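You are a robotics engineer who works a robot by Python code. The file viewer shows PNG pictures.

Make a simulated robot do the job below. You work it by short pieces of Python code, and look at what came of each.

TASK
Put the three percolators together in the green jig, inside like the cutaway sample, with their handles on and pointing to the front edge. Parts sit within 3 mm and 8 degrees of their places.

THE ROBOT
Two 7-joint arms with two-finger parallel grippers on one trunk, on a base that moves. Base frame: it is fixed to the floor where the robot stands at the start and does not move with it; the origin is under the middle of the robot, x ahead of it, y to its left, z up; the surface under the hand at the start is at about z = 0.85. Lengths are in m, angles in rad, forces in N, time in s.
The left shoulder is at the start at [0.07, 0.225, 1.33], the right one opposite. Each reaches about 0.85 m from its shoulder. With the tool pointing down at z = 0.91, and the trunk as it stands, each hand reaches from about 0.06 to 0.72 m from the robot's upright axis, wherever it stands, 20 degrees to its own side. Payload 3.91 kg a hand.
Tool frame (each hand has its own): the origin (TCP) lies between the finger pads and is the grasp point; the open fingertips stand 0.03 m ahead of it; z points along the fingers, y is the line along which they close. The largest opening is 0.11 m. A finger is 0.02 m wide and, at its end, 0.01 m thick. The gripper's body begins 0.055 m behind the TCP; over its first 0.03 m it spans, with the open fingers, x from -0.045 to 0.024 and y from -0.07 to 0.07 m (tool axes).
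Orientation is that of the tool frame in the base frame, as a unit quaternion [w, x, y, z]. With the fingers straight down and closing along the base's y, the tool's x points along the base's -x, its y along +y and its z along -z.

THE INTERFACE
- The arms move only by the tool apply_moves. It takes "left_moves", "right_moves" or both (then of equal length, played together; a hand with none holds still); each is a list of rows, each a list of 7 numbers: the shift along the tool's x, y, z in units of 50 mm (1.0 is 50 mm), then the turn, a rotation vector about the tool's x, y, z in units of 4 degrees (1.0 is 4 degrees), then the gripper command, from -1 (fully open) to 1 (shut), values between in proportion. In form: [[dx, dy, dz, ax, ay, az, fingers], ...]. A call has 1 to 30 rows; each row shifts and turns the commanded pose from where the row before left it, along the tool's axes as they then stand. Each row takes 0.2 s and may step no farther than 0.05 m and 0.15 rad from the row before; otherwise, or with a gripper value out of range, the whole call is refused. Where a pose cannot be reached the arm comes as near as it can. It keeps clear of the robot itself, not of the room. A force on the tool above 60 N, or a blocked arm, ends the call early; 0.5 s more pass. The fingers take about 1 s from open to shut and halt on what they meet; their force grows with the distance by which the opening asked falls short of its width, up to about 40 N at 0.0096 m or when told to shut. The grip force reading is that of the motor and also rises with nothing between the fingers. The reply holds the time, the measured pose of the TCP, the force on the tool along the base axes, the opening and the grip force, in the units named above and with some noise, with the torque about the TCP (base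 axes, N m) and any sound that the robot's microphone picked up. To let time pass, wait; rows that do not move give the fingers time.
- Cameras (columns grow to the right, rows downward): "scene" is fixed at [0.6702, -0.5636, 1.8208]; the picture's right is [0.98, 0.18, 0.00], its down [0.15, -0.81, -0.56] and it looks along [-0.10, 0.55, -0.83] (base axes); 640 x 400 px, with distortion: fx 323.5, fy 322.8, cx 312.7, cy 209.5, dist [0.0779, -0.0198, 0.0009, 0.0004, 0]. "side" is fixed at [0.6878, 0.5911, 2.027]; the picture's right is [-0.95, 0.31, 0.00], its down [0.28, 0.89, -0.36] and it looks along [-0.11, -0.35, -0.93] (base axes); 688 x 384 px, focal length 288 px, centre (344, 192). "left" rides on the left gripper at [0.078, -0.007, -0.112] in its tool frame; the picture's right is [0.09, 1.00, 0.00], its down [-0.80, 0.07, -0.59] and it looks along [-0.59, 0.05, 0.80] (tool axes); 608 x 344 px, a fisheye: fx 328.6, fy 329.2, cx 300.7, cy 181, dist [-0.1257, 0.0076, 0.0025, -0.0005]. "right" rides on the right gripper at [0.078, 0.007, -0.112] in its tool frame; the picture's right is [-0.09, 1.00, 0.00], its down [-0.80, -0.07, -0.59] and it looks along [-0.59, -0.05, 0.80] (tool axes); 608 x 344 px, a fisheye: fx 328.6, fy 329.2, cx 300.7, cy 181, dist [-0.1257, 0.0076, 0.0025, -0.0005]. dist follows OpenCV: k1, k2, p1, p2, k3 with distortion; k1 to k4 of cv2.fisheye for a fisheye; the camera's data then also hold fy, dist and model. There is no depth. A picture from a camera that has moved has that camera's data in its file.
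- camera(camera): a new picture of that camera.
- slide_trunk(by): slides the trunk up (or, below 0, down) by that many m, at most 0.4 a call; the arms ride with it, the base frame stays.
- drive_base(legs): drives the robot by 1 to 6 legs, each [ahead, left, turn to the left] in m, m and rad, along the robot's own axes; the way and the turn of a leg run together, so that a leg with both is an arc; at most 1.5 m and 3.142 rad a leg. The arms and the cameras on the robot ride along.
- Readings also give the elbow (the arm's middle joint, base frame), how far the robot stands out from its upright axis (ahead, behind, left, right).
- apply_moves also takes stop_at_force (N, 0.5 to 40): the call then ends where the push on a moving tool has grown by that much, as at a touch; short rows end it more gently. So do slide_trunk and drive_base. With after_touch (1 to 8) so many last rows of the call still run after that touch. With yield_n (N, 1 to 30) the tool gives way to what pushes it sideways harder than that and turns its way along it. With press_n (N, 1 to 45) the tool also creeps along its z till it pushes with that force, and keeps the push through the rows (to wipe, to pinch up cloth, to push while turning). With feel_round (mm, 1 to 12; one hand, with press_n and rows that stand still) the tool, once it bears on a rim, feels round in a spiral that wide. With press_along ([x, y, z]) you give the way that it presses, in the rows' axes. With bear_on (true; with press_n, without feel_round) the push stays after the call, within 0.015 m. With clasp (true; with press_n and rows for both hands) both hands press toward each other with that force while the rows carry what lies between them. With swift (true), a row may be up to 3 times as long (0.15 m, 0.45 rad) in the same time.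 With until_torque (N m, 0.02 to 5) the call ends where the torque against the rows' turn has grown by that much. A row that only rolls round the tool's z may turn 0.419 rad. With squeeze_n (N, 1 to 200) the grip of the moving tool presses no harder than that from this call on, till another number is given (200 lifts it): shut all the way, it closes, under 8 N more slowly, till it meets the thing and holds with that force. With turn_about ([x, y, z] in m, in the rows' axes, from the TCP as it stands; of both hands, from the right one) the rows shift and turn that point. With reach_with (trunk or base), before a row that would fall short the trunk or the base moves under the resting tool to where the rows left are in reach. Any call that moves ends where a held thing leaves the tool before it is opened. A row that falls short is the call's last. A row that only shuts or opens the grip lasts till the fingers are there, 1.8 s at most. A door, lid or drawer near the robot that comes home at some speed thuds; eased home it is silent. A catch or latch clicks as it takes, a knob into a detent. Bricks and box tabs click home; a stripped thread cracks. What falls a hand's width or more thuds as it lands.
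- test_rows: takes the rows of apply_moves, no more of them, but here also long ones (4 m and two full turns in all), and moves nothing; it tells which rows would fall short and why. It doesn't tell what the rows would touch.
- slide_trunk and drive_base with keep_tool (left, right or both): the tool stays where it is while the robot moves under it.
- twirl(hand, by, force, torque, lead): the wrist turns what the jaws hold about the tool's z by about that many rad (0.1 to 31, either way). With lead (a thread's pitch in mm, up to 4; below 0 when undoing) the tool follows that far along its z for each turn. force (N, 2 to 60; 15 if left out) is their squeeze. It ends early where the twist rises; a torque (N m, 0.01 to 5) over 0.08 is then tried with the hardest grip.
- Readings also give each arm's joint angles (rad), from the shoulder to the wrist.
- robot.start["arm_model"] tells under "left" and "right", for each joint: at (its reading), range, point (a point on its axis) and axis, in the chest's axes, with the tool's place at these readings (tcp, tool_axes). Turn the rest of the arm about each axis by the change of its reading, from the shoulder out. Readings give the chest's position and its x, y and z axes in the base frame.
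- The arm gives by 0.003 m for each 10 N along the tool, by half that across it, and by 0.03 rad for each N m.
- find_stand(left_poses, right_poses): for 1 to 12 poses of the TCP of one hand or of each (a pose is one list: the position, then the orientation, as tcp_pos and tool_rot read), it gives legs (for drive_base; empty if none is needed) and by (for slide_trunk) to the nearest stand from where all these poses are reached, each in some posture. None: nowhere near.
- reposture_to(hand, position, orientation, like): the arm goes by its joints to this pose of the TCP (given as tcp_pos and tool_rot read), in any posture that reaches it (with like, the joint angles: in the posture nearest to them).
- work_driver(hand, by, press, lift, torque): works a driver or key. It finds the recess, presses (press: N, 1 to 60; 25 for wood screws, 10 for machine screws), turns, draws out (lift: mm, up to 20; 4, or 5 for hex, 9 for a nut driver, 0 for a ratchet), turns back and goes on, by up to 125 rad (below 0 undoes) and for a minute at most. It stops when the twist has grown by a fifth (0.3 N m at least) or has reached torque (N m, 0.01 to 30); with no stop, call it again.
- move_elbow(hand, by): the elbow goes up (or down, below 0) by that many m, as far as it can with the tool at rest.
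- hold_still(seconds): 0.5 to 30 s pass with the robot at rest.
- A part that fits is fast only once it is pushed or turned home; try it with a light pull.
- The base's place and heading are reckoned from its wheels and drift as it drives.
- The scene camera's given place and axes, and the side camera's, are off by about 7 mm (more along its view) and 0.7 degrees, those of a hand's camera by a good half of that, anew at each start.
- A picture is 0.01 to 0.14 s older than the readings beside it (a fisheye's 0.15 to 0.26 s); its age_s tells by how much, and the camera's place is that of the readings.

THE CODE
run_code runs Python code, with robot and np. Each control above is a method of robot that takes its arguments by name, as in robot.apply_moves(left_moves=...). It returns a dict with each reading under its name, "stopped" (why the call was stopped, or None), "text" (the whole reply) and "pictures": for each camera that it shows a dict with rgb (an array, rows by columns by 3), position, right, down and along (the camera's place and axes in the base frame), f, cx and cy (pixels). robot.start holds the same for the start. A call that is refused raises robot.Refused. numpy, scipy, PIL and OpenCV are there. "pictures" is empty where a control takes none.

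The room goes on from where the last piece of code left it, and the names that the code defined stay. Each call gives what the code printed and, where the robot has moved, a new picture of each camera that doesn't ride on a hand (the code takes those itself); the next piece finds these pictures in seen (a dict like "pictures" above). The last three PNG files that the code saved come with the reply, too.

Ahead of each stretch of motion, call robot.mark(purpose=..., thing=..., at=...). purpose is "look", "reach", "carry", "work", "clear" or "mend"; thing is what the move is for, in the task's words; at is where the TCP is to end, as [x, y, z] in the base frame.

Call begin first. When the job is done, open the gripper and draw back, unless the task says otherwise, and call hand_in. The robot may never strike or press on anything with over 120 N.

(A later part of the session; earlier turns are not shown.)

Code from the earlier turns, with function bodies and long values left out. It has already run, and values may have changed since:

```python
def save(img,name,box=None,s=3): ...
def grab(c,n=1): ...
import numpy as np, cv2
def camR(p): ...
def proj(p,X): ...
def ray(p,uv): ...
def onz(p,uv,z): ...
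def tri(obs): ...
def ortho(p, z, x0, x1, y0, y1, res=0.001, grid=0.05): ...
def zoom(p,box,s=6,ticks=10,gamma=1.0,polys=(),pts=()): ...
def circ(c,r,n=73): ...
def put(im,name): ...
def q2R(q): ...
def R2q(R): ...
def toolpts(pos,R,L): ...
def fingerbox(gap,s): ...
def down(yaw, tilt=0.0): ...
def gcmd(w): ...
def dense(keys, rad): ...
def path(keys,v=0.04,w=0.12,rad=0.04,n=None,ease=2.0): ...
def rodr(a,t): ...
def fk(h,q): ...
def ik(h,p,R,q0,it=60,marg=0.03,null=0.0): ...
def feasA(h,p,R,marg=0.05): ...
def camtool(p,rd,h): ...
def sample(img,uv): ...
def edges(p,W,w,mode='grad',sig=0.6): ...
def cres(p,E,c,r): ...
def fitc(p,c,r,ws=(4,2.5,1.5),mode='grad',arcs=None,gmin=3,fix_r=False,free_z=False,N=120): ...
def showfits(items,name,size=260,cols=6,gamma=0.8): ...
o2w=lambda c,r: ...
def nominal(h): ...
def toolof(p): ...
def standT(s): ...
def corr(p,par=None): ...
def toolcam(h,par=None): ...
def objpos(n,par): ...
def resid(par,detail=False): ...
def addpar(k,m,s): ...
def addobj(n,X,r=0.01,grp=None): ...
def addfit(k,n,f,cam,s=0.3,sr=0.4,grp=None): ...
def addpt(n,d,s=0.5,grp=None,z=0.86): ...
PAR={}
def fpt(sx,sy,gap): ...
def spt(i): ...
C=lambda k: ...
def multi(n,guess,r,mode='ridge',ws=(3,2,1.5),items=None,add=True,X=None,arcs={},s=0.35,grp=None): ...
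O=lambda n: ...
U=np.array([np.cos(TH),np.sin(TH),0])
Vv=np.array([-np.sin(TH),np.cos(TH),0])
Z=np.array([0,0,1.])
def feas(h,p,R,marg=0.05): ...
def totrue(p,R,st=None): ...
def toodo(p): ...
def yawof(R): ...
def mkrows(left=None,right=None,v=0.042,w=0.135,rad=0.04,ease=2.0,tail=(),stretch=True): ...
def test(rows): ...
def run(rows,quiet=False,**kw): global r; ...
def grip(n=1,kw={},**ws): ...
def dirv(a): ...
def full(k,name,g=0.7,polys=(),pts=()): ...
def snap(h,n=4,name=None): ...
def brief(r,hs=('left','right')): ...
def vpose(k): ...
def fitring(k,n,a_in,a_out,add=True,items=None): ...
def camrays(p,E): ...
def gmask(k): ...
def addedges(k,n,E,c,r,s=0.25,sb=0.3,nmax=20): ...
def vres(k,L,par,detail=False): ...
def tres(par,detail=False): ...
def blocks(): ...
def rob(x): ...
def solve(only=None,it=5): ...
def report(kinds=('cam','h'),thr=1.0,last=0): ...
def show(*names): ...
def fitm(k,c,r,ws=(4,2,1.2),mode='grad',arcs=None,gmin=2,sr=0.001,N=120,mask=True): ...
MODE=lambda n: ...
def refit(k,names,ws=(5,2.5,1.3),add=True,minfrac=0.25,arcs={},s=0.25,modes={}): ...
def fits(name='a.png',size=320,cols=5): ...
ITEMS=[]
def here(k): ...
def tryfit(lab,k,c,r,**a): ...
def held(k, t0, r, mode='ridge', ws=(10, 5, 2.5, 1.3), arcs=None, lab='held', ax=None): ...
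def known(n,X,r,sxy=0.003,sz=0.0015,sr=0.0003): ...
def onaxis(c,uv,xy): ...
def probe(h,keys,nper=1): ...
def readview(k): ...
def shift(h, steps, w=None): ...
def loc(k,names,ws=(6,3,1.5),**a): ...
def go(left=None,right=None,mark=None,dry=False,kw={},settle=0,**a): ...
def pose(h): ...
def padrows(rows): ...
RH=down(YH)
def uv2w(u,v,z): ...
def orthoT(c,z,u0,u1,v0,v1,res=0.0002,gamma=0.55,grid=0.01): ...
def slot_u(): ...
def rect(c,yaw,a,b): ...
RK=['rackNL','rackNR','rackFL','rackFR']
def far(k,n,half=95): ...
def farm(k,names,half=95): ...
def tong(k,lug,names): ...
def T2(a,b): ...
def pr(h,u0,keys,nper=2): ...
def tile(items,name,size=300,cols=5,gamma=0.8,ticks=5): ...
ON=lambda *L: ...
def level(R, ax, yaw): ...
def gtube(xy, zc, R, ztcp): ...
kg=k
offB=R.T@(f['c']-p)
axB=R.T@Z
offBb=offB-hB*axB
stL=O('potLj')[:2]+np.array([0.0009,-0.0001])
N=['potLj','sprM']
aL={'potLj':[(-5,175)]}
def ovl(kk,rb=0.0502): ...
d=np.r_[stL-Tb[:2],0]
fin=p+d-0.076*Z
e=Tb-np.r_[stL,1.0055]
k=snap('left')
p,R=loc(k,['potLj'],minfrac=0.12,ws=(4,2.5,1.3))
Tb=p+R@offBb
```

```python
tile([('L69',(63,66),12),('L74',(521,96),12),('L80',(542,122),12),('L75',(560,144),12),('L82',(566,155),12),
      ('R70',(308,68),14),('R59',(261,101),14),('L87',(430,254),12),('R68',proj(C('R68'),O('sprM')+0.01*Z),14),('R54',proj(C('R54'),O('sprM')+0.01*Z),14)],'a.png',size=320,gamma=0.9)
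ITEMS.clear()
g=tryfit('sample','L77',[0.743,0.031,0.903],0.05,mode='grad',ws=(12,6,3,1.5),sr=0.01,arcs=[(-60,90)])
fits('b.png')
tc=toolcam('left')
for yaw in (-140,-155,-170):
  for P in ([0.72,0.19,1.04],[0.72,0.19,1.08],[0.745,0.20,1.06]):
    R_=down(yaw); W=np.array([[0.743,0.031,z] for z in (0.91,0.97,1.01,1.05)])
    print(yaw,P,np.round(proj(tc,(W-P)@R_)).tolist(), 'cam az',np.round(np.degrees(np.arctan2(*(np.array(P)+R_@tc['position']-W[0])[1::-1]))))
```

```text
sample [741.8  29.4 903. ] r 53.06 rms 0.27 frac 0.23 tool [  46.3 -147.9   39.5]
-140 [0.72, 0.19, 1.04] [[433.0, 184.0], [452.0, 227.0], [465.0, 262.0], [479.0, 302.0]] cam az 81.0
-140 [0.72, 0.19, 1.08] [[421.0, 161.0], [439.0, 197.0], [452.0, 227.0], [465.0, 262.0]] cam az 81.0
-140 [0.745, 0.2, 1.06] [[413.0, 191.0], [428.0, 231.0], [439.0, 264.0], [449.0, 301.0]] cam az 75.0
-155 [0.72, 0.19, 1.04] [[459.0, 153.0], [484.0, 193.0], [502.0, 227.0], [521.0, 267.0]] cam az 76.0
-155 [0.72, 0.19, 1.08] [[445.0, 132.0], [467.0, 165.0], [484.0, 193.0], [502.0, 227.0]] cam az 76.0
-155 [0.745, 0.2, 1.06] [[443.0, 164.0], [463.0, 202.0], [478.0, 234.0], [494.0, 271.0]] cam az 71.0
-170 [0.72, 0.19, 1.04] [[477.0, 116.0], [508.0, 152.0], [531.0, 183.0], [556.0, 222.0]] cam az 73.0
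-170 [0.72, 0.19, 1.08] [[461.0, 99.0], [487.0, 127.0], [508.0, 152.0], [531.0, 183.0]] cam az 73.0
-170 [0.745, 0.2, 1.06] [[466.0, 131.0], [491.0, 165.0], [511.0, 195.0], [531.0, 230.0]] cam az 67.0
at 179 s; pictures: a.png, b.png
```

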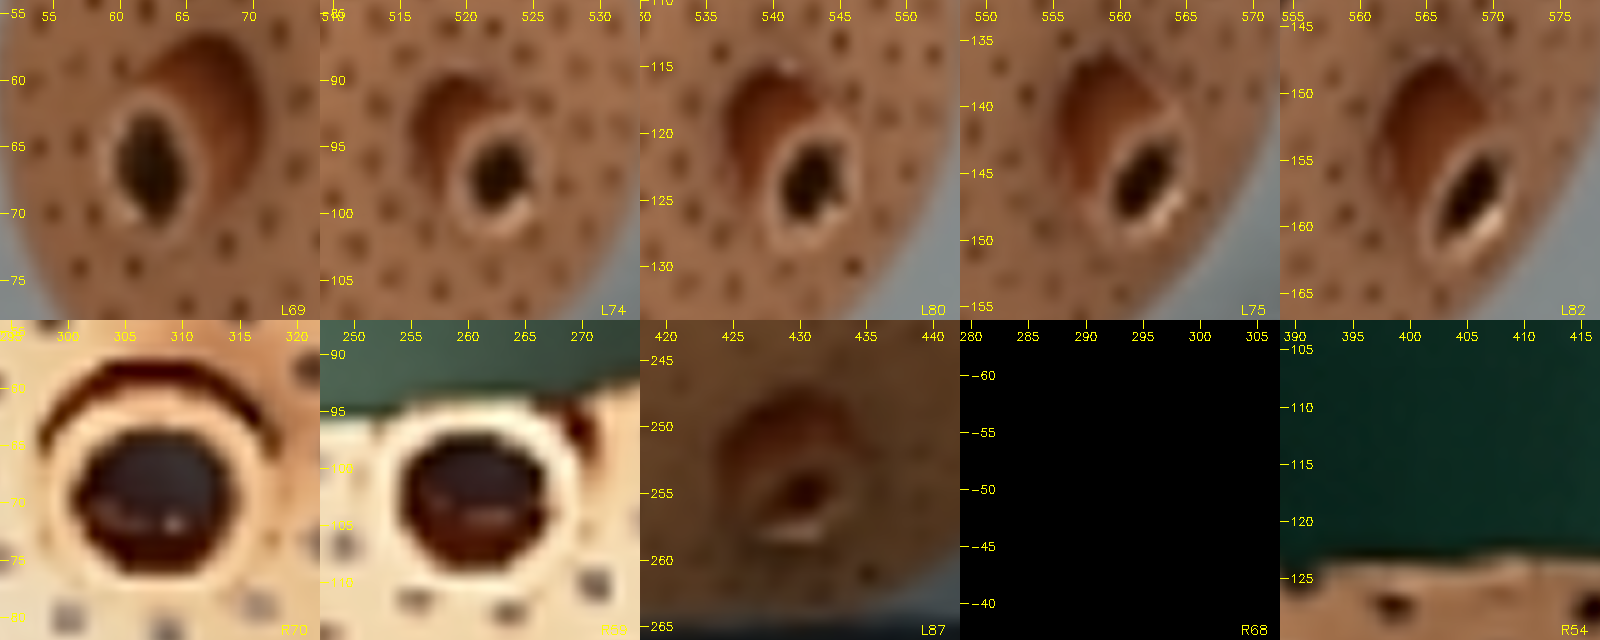

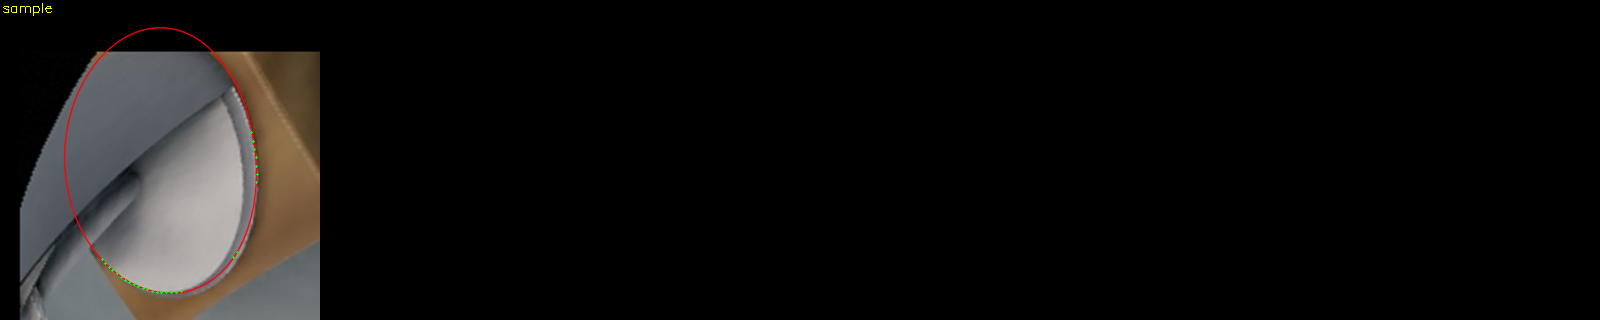

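```python
for kk,uv in [('L69',(62.3,66.6)),('L74',(522.4,97.4)),('L80',(542.7,123.6)),('L82',(568.3,157.8))]: print(kk,onaxis(C(kk),uv,O('sprS')[:2]))
for kk,uv in [('R70',(307.6,69.9)),('R59',(260.5,102.8)),('L87',(430.3,255.3))]: print(kk,onaxis(C(kk),uv,O('sprM')[:2]))
p,R=pose('left')
RS=down(-170)
P=np.array([0.735,0.195,1.05]); gS=np.r_[O('sprS')[:2],0.888]
print(probe('left',[(p+0.09*Z,R),(P,RS),(gS,RS),(gS+0.1*Z,RS),(np.r_[O('potSj')[:2],1.04],RS),(np.r_[O('potSj')[:2],0.98],RS)],5))
robot.mark(purpose='clear',thing='large basket',at=[float(x) for x in toodo(p+0.08*Z)])
grip(left=0.026)
r=go(left=[(p+0.10*Z,R,0.026),(np.array([0.60,0.13,1.07]),down(-140),0.03),(P,RS,0.03)],mark=('reach','small spreader'),rad=[0.035,0.1],settle=2)
k=snap('left'); full(k,'a.png',0.8,polys=[circ(O(n),PAR['obj',n][3]) for n in ['sprS','lidS','lidM','lidL']])
put(zoom(C(k),(420,70,600,280),5,10,0.75),'b.png')
```

```text
L69 0.8647081487127548
L74 0.8650167603717847
L80 0.8645068564476299
L82 0.8649401842968719
R70 0.8649499468106594
R59 0.8646038783184575
L87 0.8649645059015292
every row is in reach
t 179.9 stopped None
  left [ 0.3794 -0.0442  0.9863] yaw -95.0 z [-0.003  0.003 -1.   ] F [-0.9, 0.7, 0.1] M [-0.01, 0.01, -0.01] gap 0.0263 0.0 q [1.79, -0.3, -1.96, 1.77, -1.09, 0.12, 2.17]
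rows 17 every row is in reach
t 183.4 stopped None
  left [0.7349 0.1953 1.0531] yaw -169.8 z [ 0.     0.005 -1.   ] F [0.0, 0.9, 0.0] M [0.01, -0.02, 0.03] gap 0.029 0.1 q [1.94, 0.41, -2.24, 1.38, -1.12, 0.42, -0.24]
at 183 s; pictures: scene, side, a.png, b.png
```

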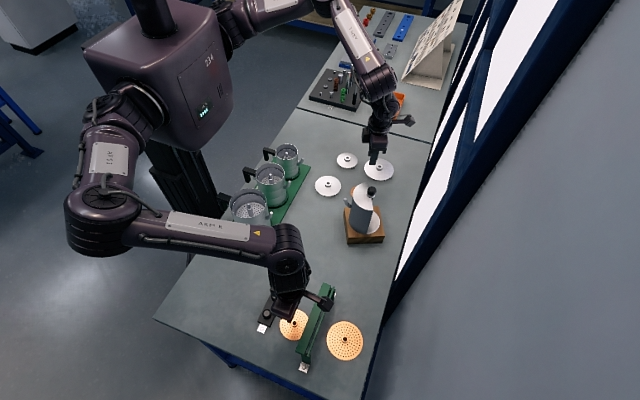

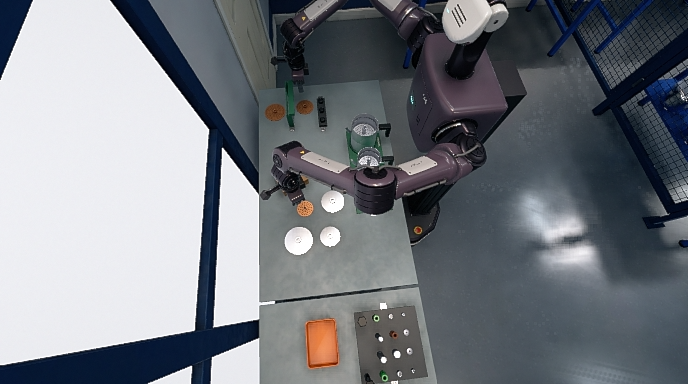

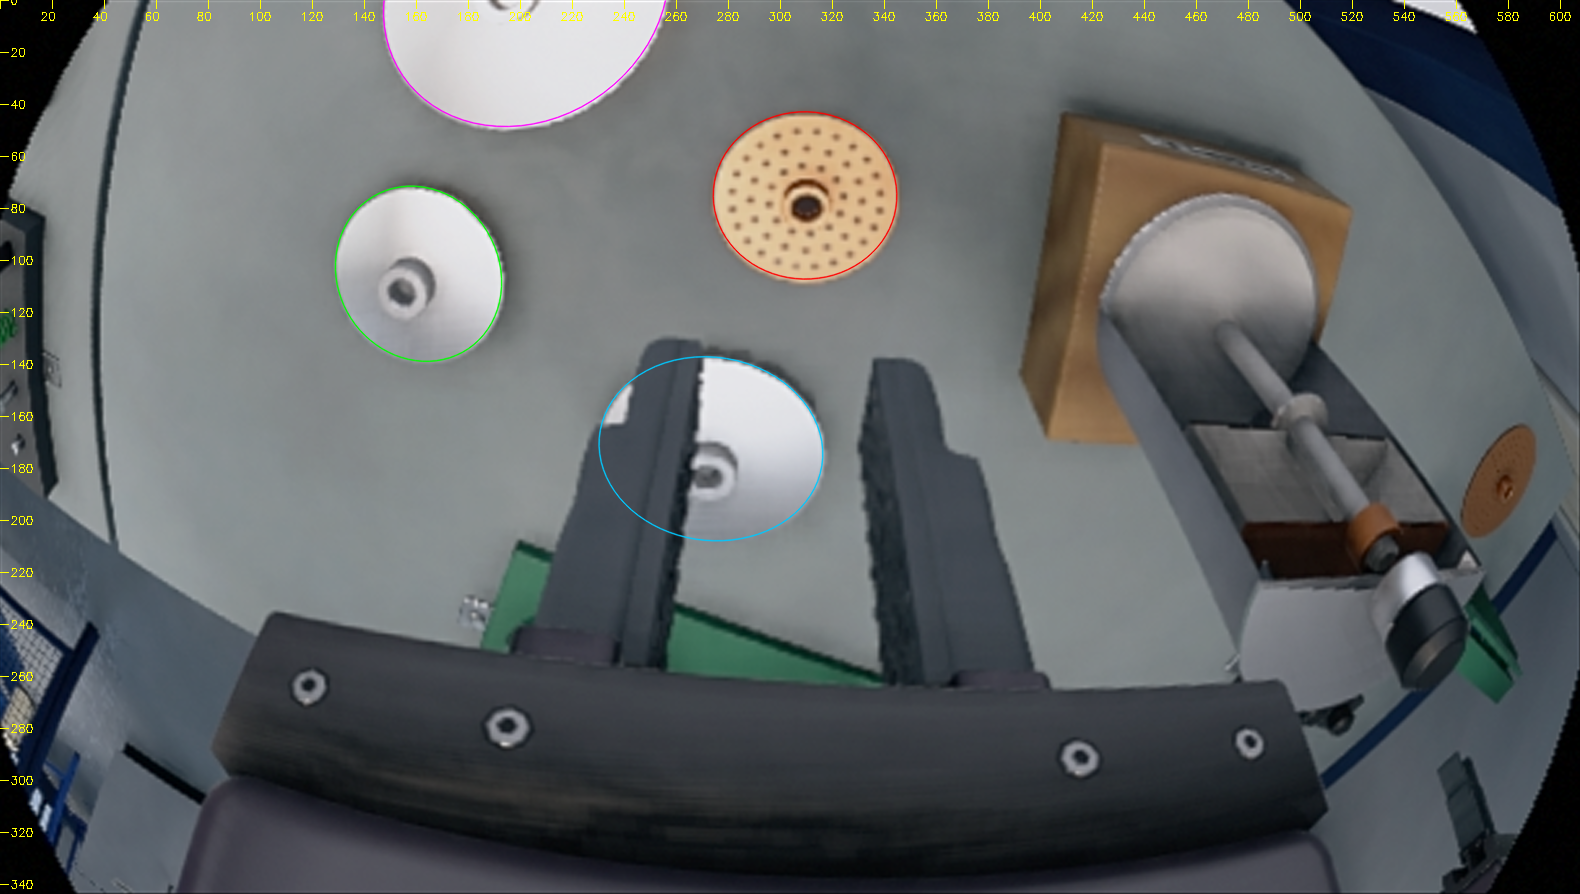

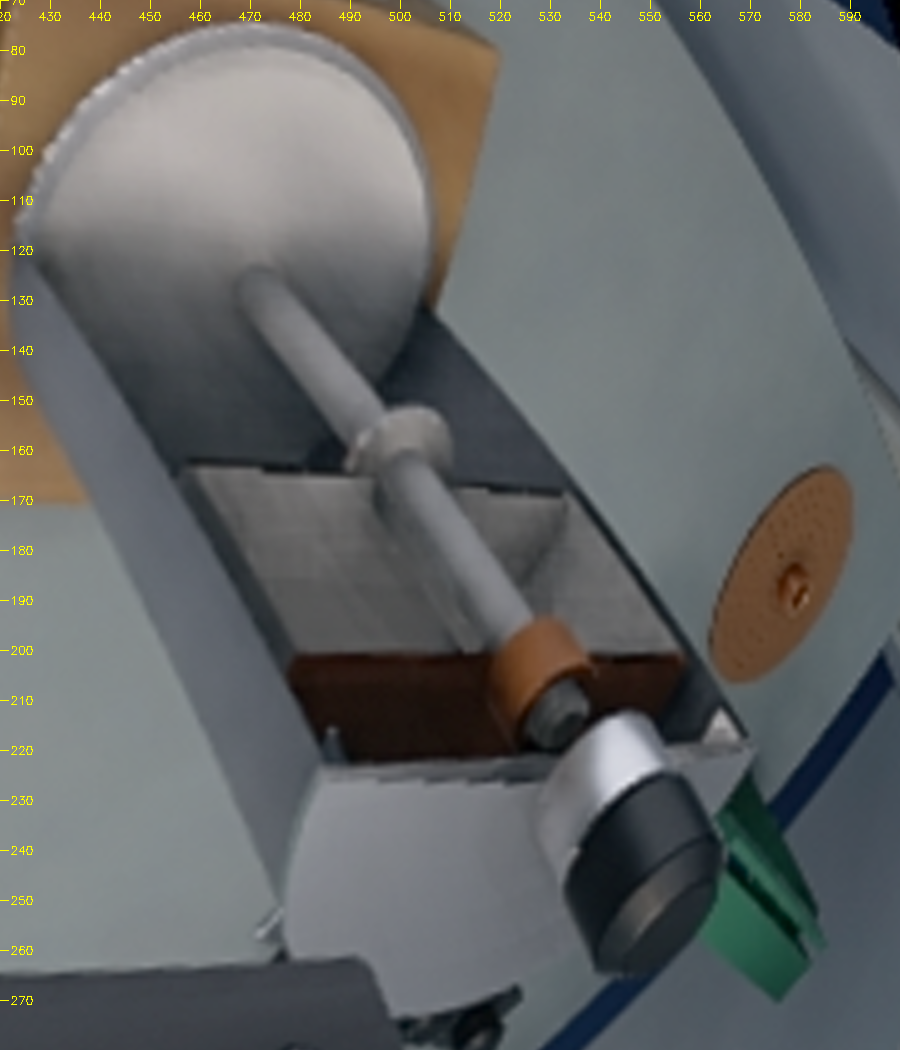

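```python
ITEMS.clear()
N=['sprS','lidS','lidL']
p,R=loc(k,N,arcs=farm(k,N),minfrac=0.15); dl=here(k)
kr=snap('right'); addpt('rackNL',{kr:(124.1,77.8)}) if False else None
p,R=loc(kr,['sprM']); dr=here(kr); print(dl,dr)
gS=np.r_[O('sprS')[:2],0.887]; gM=np.r_[O('sprM')[:2],0.887]
r=go(left=[(gS+dl+0.08*Z,RS,0.03),(gS+dl+0.022*Z,RS,0.03)],right=[(gM+dr+0.08*Z,RH,0.03),(gM+dr+0.034*Z,RH,0.03)],mark=('reach','small and medium spreader','left'),v=0.035,settle=2)
k=snap('left'); kr=snap('right')
full(k,'a.png',0.8,polys=[circ(O(n),PAR['obj',n][3]) for n in ['sprS','lidS','lidM','lidL']])
full(kr,'b.png',0.8,polys=[circ(O(n),PAR['obj',n][3]) for n in ['sprM','sprL']],pts=[O(n) for n in RK])
```

```text
L91 sprS [0.7183 0.1839 0.8546] d [-1.  -0.6] r 0.0349 0.14 1.0
   L91 lidS [0.6515 0.3336 0.8612] d [-1.1 -0.4] r 0.041 0.13 0.52
   L91 lidL [0.7795 0.3103 0.8612] d [-1.  -0.5] r 0.0571 0.11 0.29
chi2 7.0 n 60 par 6
  view L91 [ 0.7  0.4 -0.3 -0.6  0.8  0. ]
   R92 sprM [ 0.5829 -0.3261  0.8546] d [ 1.  -0.9] r 0.043 0.2 0.65
chi2 6.3 n 20 par 6
  view R92 [-0.6  0.7 -0.1 -0.7 -0.6  0.1]
[-0.00076427 -0.00045952  0.00034279] [ 0.00070009 -0.00082329  0.00003037]
rows 9 every row is in reach
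t 185.4 stopped None
  left [0.7193 0.1848 0.909 ] yaw -170.3 z [ 0.004 -0.001 -1.   ] F [0.2, -0.4, 0.1] M [0.01, 0.01, 0.01] gap 0.029 0.1 q [1.6, 0.38, -2.18, 1.25, -1.0, 0.2, -0.27]
  right [ 0.5838 -0.3266  0.9213] yaw 168.6 z [ 0.002 -0.003 -1.   ] F [0.4, -0.2, -0.1] M [0.02, 0.01, 0.0] gap 0.0301 0.0 q [1.63, 0.85, -2.15, 1.35, -1.05, 0.14, -1.05]
at 185 s; pictures: scene, side, a.png, b.png
```

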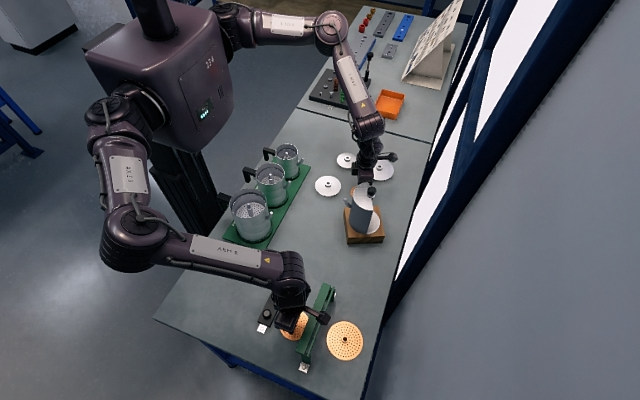

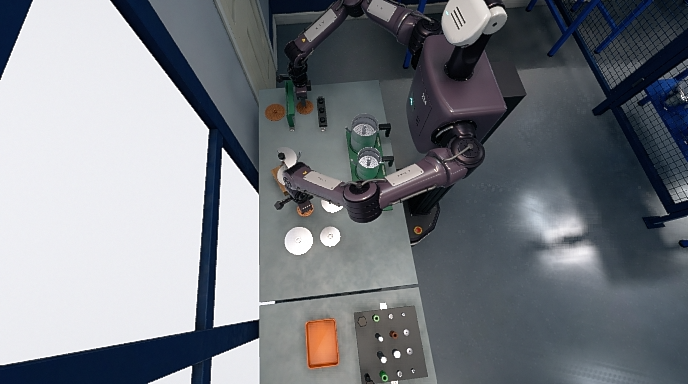

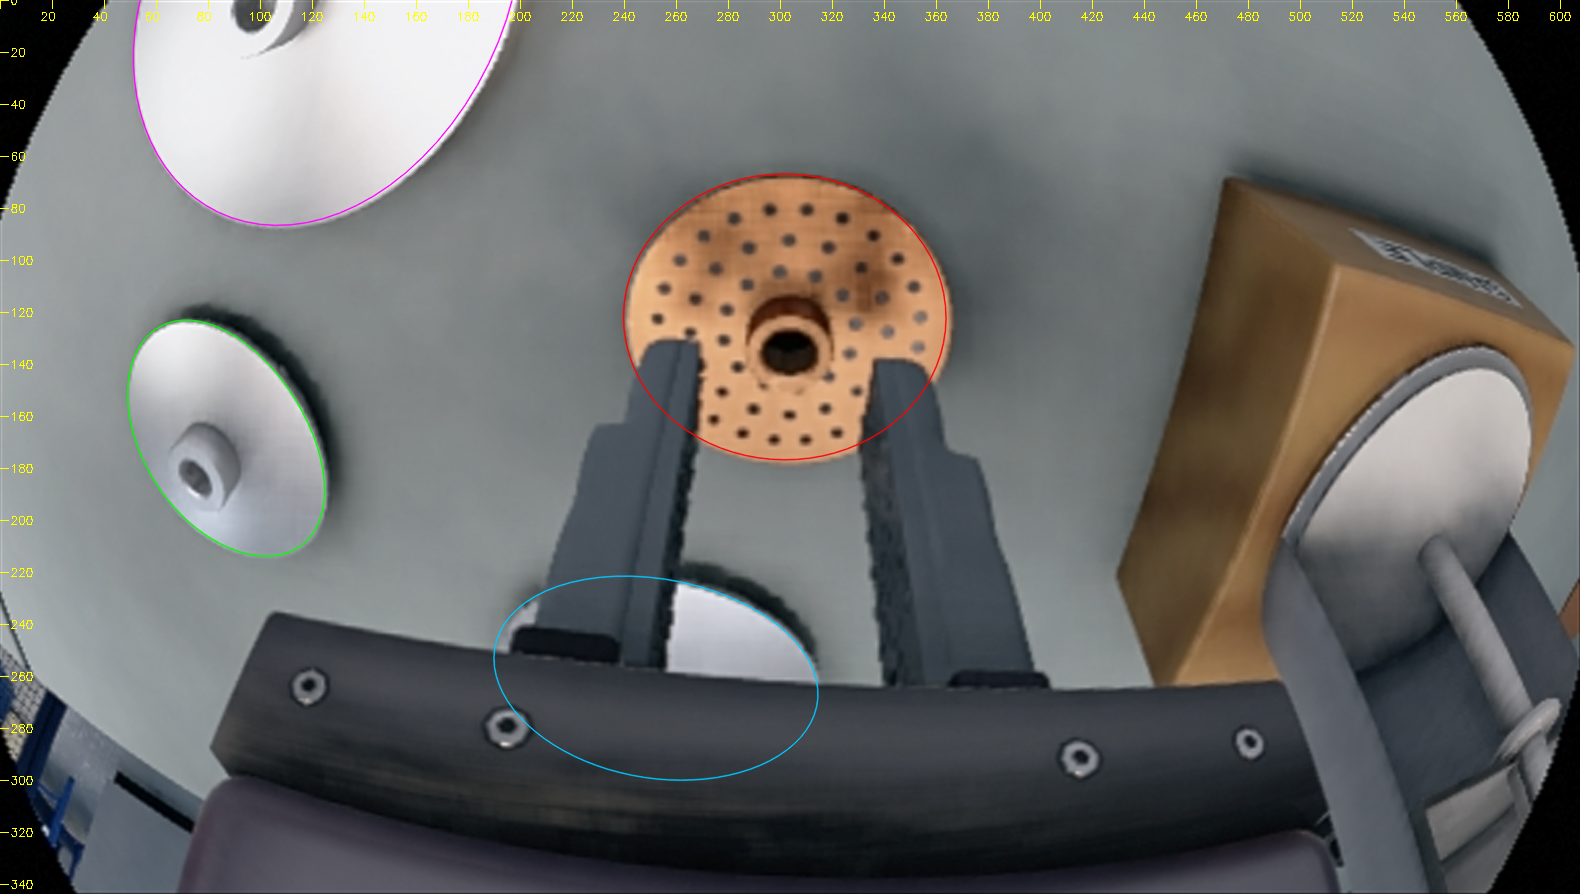

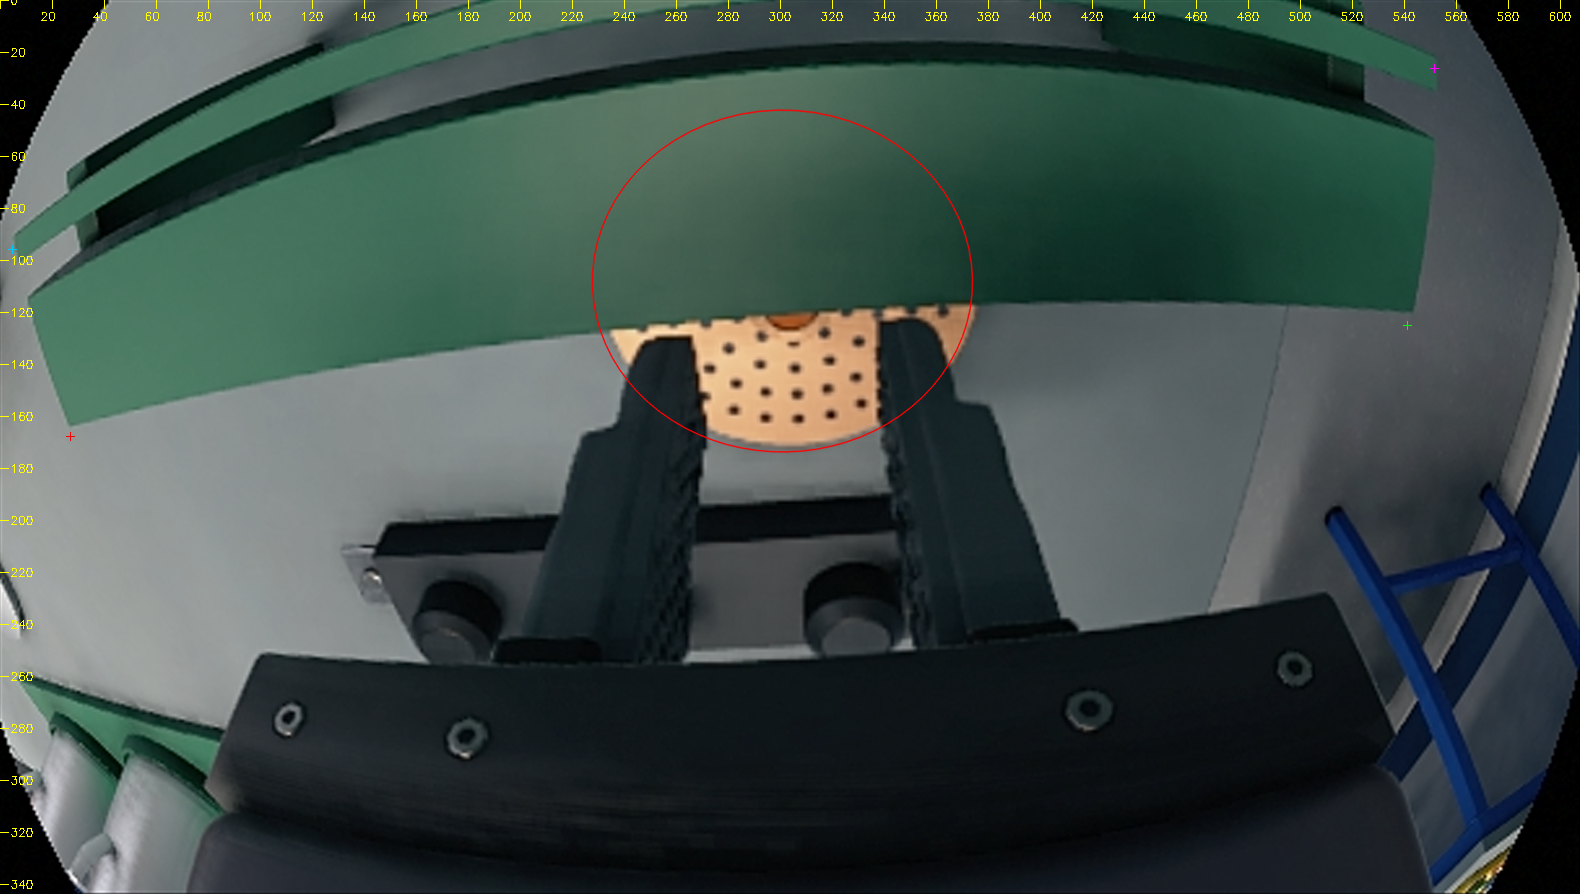

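```python
tile([(kr,(27,163),10),(kr,(543,119),10),(kr,(10,92),10),(kr,(548,24),10),(k,(304,133),22)],'a.png',size=320)
ITEMS.clear()
N=['sprS','lidS','lidL']
p,R=loc(k,N,arcs=farm(k,N),minfrac=0.15); print(p,gS-p); print(PAR['tool','fing'],PAR['h','table'],{q:PAR[q] for q in PAR if q[0]=='h'})
f=held(k,R.T@(O('sprS')-p),PAR['obj','sprS'][3],mode='orange',ws=(3,1.3)); show('sprS','sprM','sprL')
```

```text
L93 sprS [0.7188 0.1834 0.8546] d [-0.6 -1.2] r 0.0347 0.12 0.64
   L93 lidS [0.6519 0.3333 0.8612] d [-0.7 -0.6] r 0.041 0.13 0.52
   L93 lidL [0.7799 0.3102 0.8612] d [-0.6 -0.6] r 0.057 0.1 0.29
chi2 7.2 n 60 par 6
  view L93 [ 0.3  1.  -0.4 -0.4  0.3  0.2]
[0.71962076 0.18580043 0.90848042] [-0.0003005  -0.00127362 -0.02148042]
[-0.00025917  0.00966363  0.00101825  0.02736326] [0.85344673] {('h', 'table'): array([0.85344673]), ('h', 'spr'): array([0.00113348]), ('h', 'stem'): array([0.00067094]), ('h', 'lid'): array([0.00776327]), ('h', 'jig'): array([0.00826367]), ('h', 'lugS'): array([0.08357964])}
held L93 [719.5 184.5 855. ] tool [-0.5  1.1 53.5] frac 0.64 rms 0.12
sprS [719.3 184.5 854.6  34.5] +- [  0.3   0.3 200.    0.2]
sprM [ 582.  -325.2  854.6   42.6] +- [  0.3   0.3 200.    0.2]
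sprL [ 728.9 -341.   854.6   50.4] +- [  0.6   0.5 200.    0.6]
at 185 s; pictures: a.png
```

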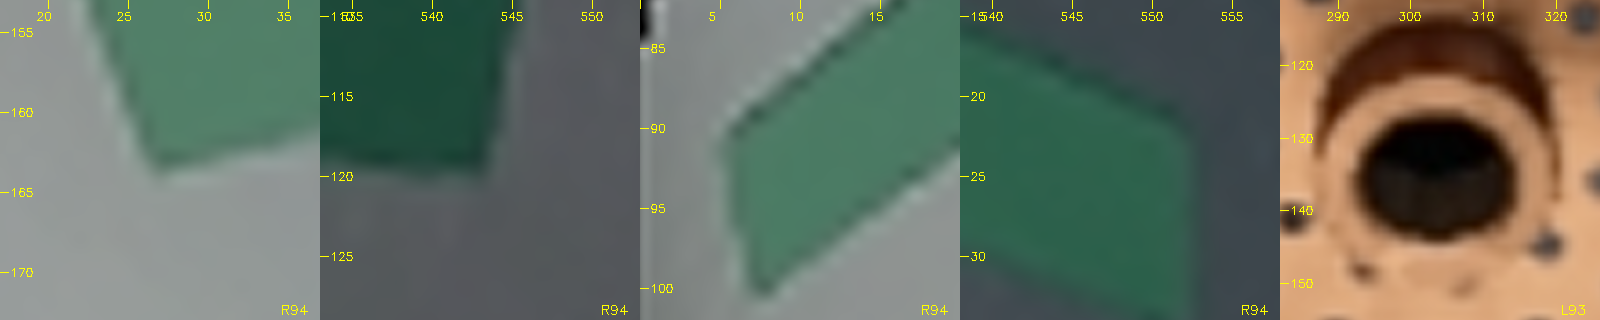

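```python
for n,uv in dict(rackNL=(26.6,163.9),rackNR=(543.4,120.3),rackFL=(5.0,90.5),rackFR=(552.6,22.0)).items(): addpt(n,{kr:uv},0.8)
refit(kr,['sprM'],arcs={'sprM':[(100,240)]}); solve(only=lambda q:q==('view',kr)); print(PAR['view',kr]*1000); ITEMS.clear()
pr_,Rr=vpose(kr); pl,Rl=vpose(k)
dL=np.r_[O('sprS')[:2],0.888]-pl; dR=np.r_[O('sprM')[:2],0.888]-pr_; print(dL,dR)
def desc(d,n,tail):
    return [np.r_[d[:2]/2,d[2]/n]]*2+[d[2]/n*Z]*(n-2)+tail
tail=[-0.0015*Z]*5+[0.0006*Z]
rows={'left':shift('left',desc(dL,7,tail)),'right':shift('right',desc(dR,7,tail))}
robot.mark(purpose='reach',thing='small and medium spreader',at=[float(x) for x in toodo(gS)])
r=run(rows,stop_at_force=2.5,after_touch=1)
k=snap('left'); kr=snap('right')
p,R=vpose(k); f=held(k,R.T@(O('sprS')-p),0.0346,mode='orange',ws=(6,3,1.3))
full(k,'a.png',0.8); full(kr,'b.png',0.8,pts=[O(n) for n in RK])
```

```text
R94 sprM [ 0.5836 -0.3272  0.8546] d [ 1.6 -2. ] r 0.0426 0.13 0.15
chi2 6.2 n 8 par 6
[-1.39916407  1.09742893  0.24708747 -0.49890476 -0.25818505 -0.23203562]
[-0.0003005  -0.00127362 -0.02048042] [-0.00038178  0.00024973 -0.03359371]
t 188.5 stopped stopped in row 13 (right hand): the force on the tool changed by as much as was asked; the commanded pose now lies on the row's line, as far along as the tool got
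  left [0.7186 0.1814 0.8824] yaw -170.3 z [ 0.004 -0.002 -1.   ] F [-0.3, 0.1, -0.2] M [0.01, -0.02, -0.01] gap 0.029 0.0 q [1.54, 0.34, -2.19, 1.19, -0.96, 0.19, -0.29]
  right [ 0.5831 -0.326   0.882 ] yaw 168.6 z [ 0.    -0.003 -1.   ] F [-1.6, -0.4, 1.8] M [0.01, 0.03, 0.0] gap 0.0301 0.1 q [1.54, 0.81, -2.15, 1.27, -0.97, 0.14, -1.06]
  > stopped in row 13 (right hand): the force on the tool changed by as much as was asked; the commanded pose now lies on the row's line, as far along as the tool got
held L95 [719.2 183.3 854.7] tool [ 0.8 -1.8 27.8] frac 0.63 rms 0.14
at 188 s; pictures: scene, side, a.png, b.png
```

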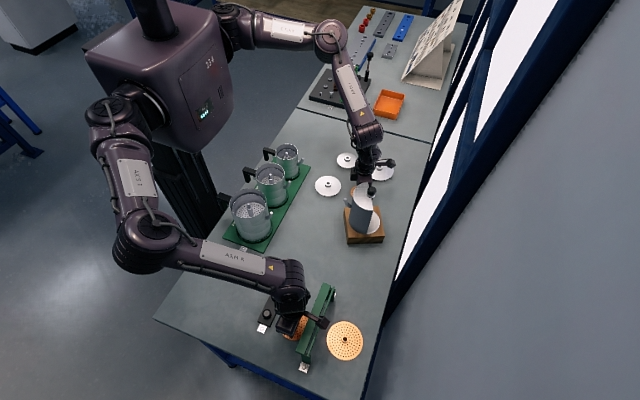

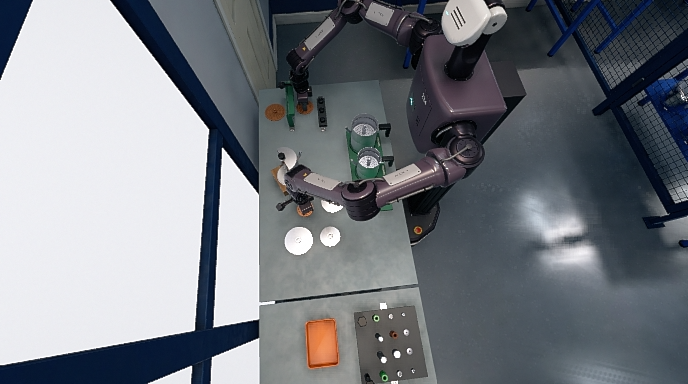

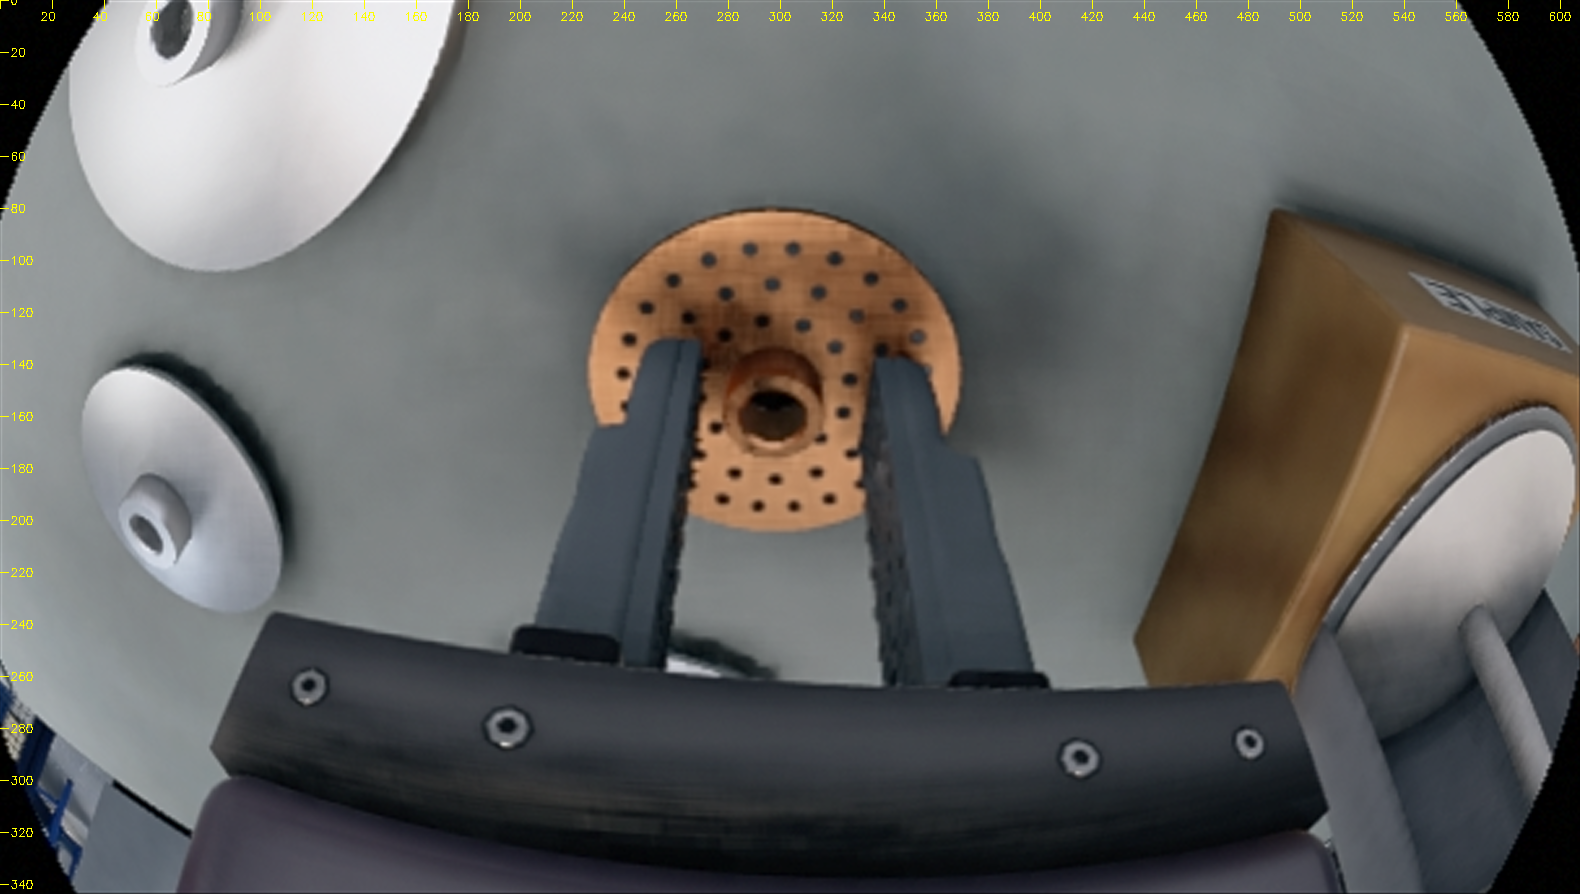

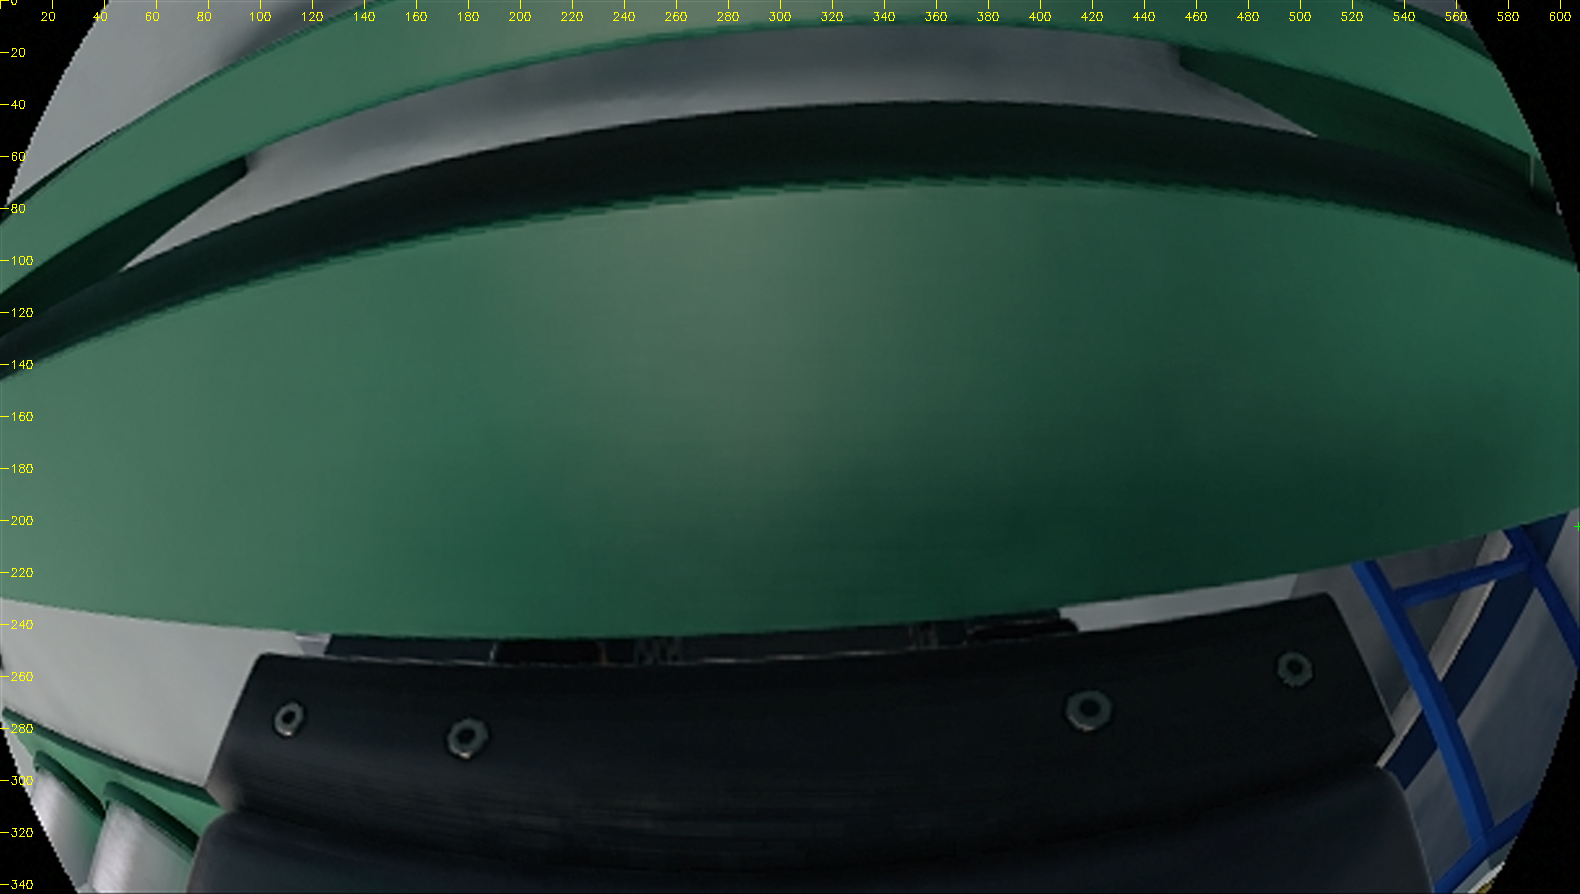

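```python
rows={'left':shift('left',[0*Z,0*Z],0.0),'right':shift('right',[0.0006*Z,0*Z],0.0)}
r=run(rows)
k=snap('left'); ITEMS.clear()
p,R=vpose(k); f=held(k,[0.0008,0,0.0278],0.0346,mode='orange',ws=(6,3,1.3)); offL=R.T@(f['c']-p); axL=R.T@Z
full(k,'a.png',0.8)
```

```text
t 190.0 stopped None
  left [0.7188 0.182  0.882 ] yaw -170.3 z [ 0.003 -0.001 -1.   ] F [0.2, -0.5, -0.3] M [0.0, -0.02, 0.0] gap 0.0158 40.0 q [1.54, 0.34, -2.19, 1.19, -0.96, 0.19, -0.29]
  right [ 0.5828 -0.3255  0.882 ] yaw 168.5 z [-0.    -0.001 -1.   ] F [0.1, -0.5, 0.4] M [0.0, -0.02, 0.02] gap 0.0169 40.2 q [1.54, 0.81, -2.15, 1.28, -0.97, 0.14, -1.06]
held L97 [719.7 182.1 854. ] tool [ 0.9  0.  28. ] frac 0.6 rms 0.17
at 190 s; pictures: scene, side, a.png
```

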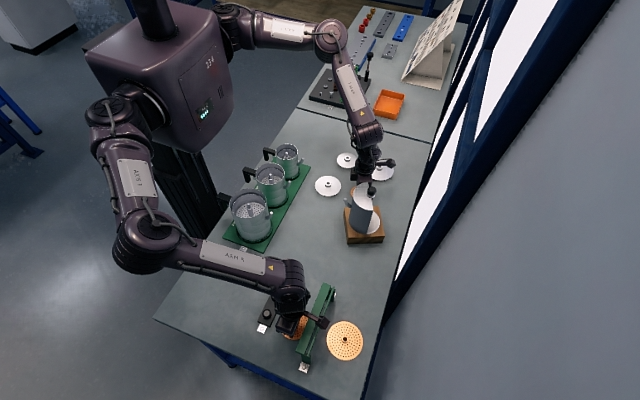

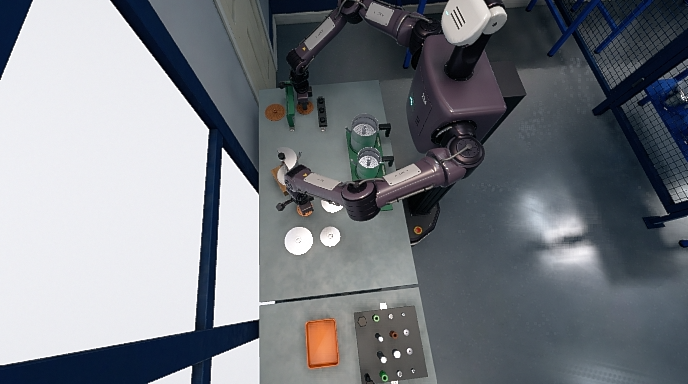

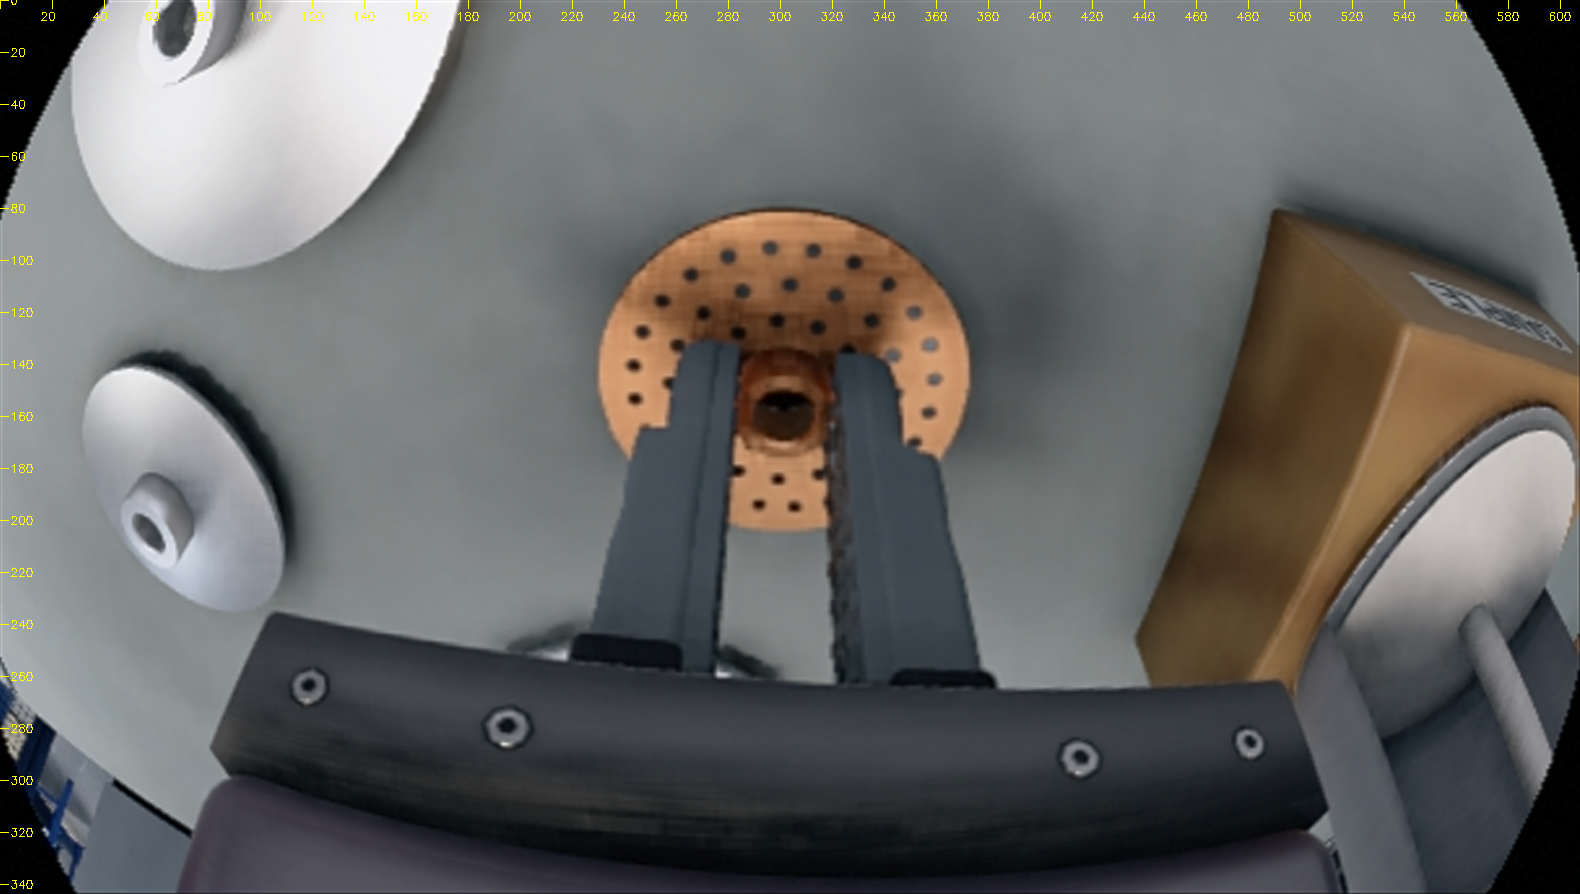

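```python
pl,Rl=pose('left'); pr_,Rr=pose('right'); axR=Rr.T@Z
RP=level(Rl,axL,-165)
hov=np.r_[O('potSj')[:2],0.982]-RP@offL
r=go(left=[(pl+0.135*Z+0.01*Vv-0.01*U,Rl,0.0),(hov+0.028*Z,RP),(hov,RP)],
     right=[(pr_+0.04*Z-0.016*U,Rr,0.0),(pr_+0.13*Z-0.04*U,Rr),(uv2w(0.50,-0.06,1.075),level(Rr,axR,150))],
     mark=('carry','small spreader','left'),rad={'left':[0.07,0.022],'right':[0.01,0.06]},settle=2)
k=snap('left'); kr=snap('right')
full(k,'a.png',0.8,polys=[circ(O(n),PAR['obj',n][3]) for n in ['potSj','potMj','potLj']])
full(kr,'b.png',0.8,polys=[circ(O(n),PAR['obj',n][3]) for n in ['potSj','potMj','potLj']])
```

```text
rows 14 every row is in reach
t 193.9 stopped None
  left [0.4365 0.2289 1.0105] yaw -165.0 z [ 0.003 -0.004 -1.   ] F [0.9, 0.7, -0.5] M [-0.02, -0.02, -0.01] gap 0.0158 40.1 q [1.8, 0.76, -2.09, 2.48, -1.22, -0.18, 0.53]
  right [ 0.4787 -0.1579  1.0766] yaw 149.9 z [-0.004 -0.001 -1.   ] F [-0.1, 0.3, -0.3] M [-0.01, 0.0, 0.0] gap 0.0169 40.6 q [2.07, 0.94, -2.12, 2.18, -1.3, 0.16, -0.06]
at 194 s; pictures: scene, side, a.png, b.png
```

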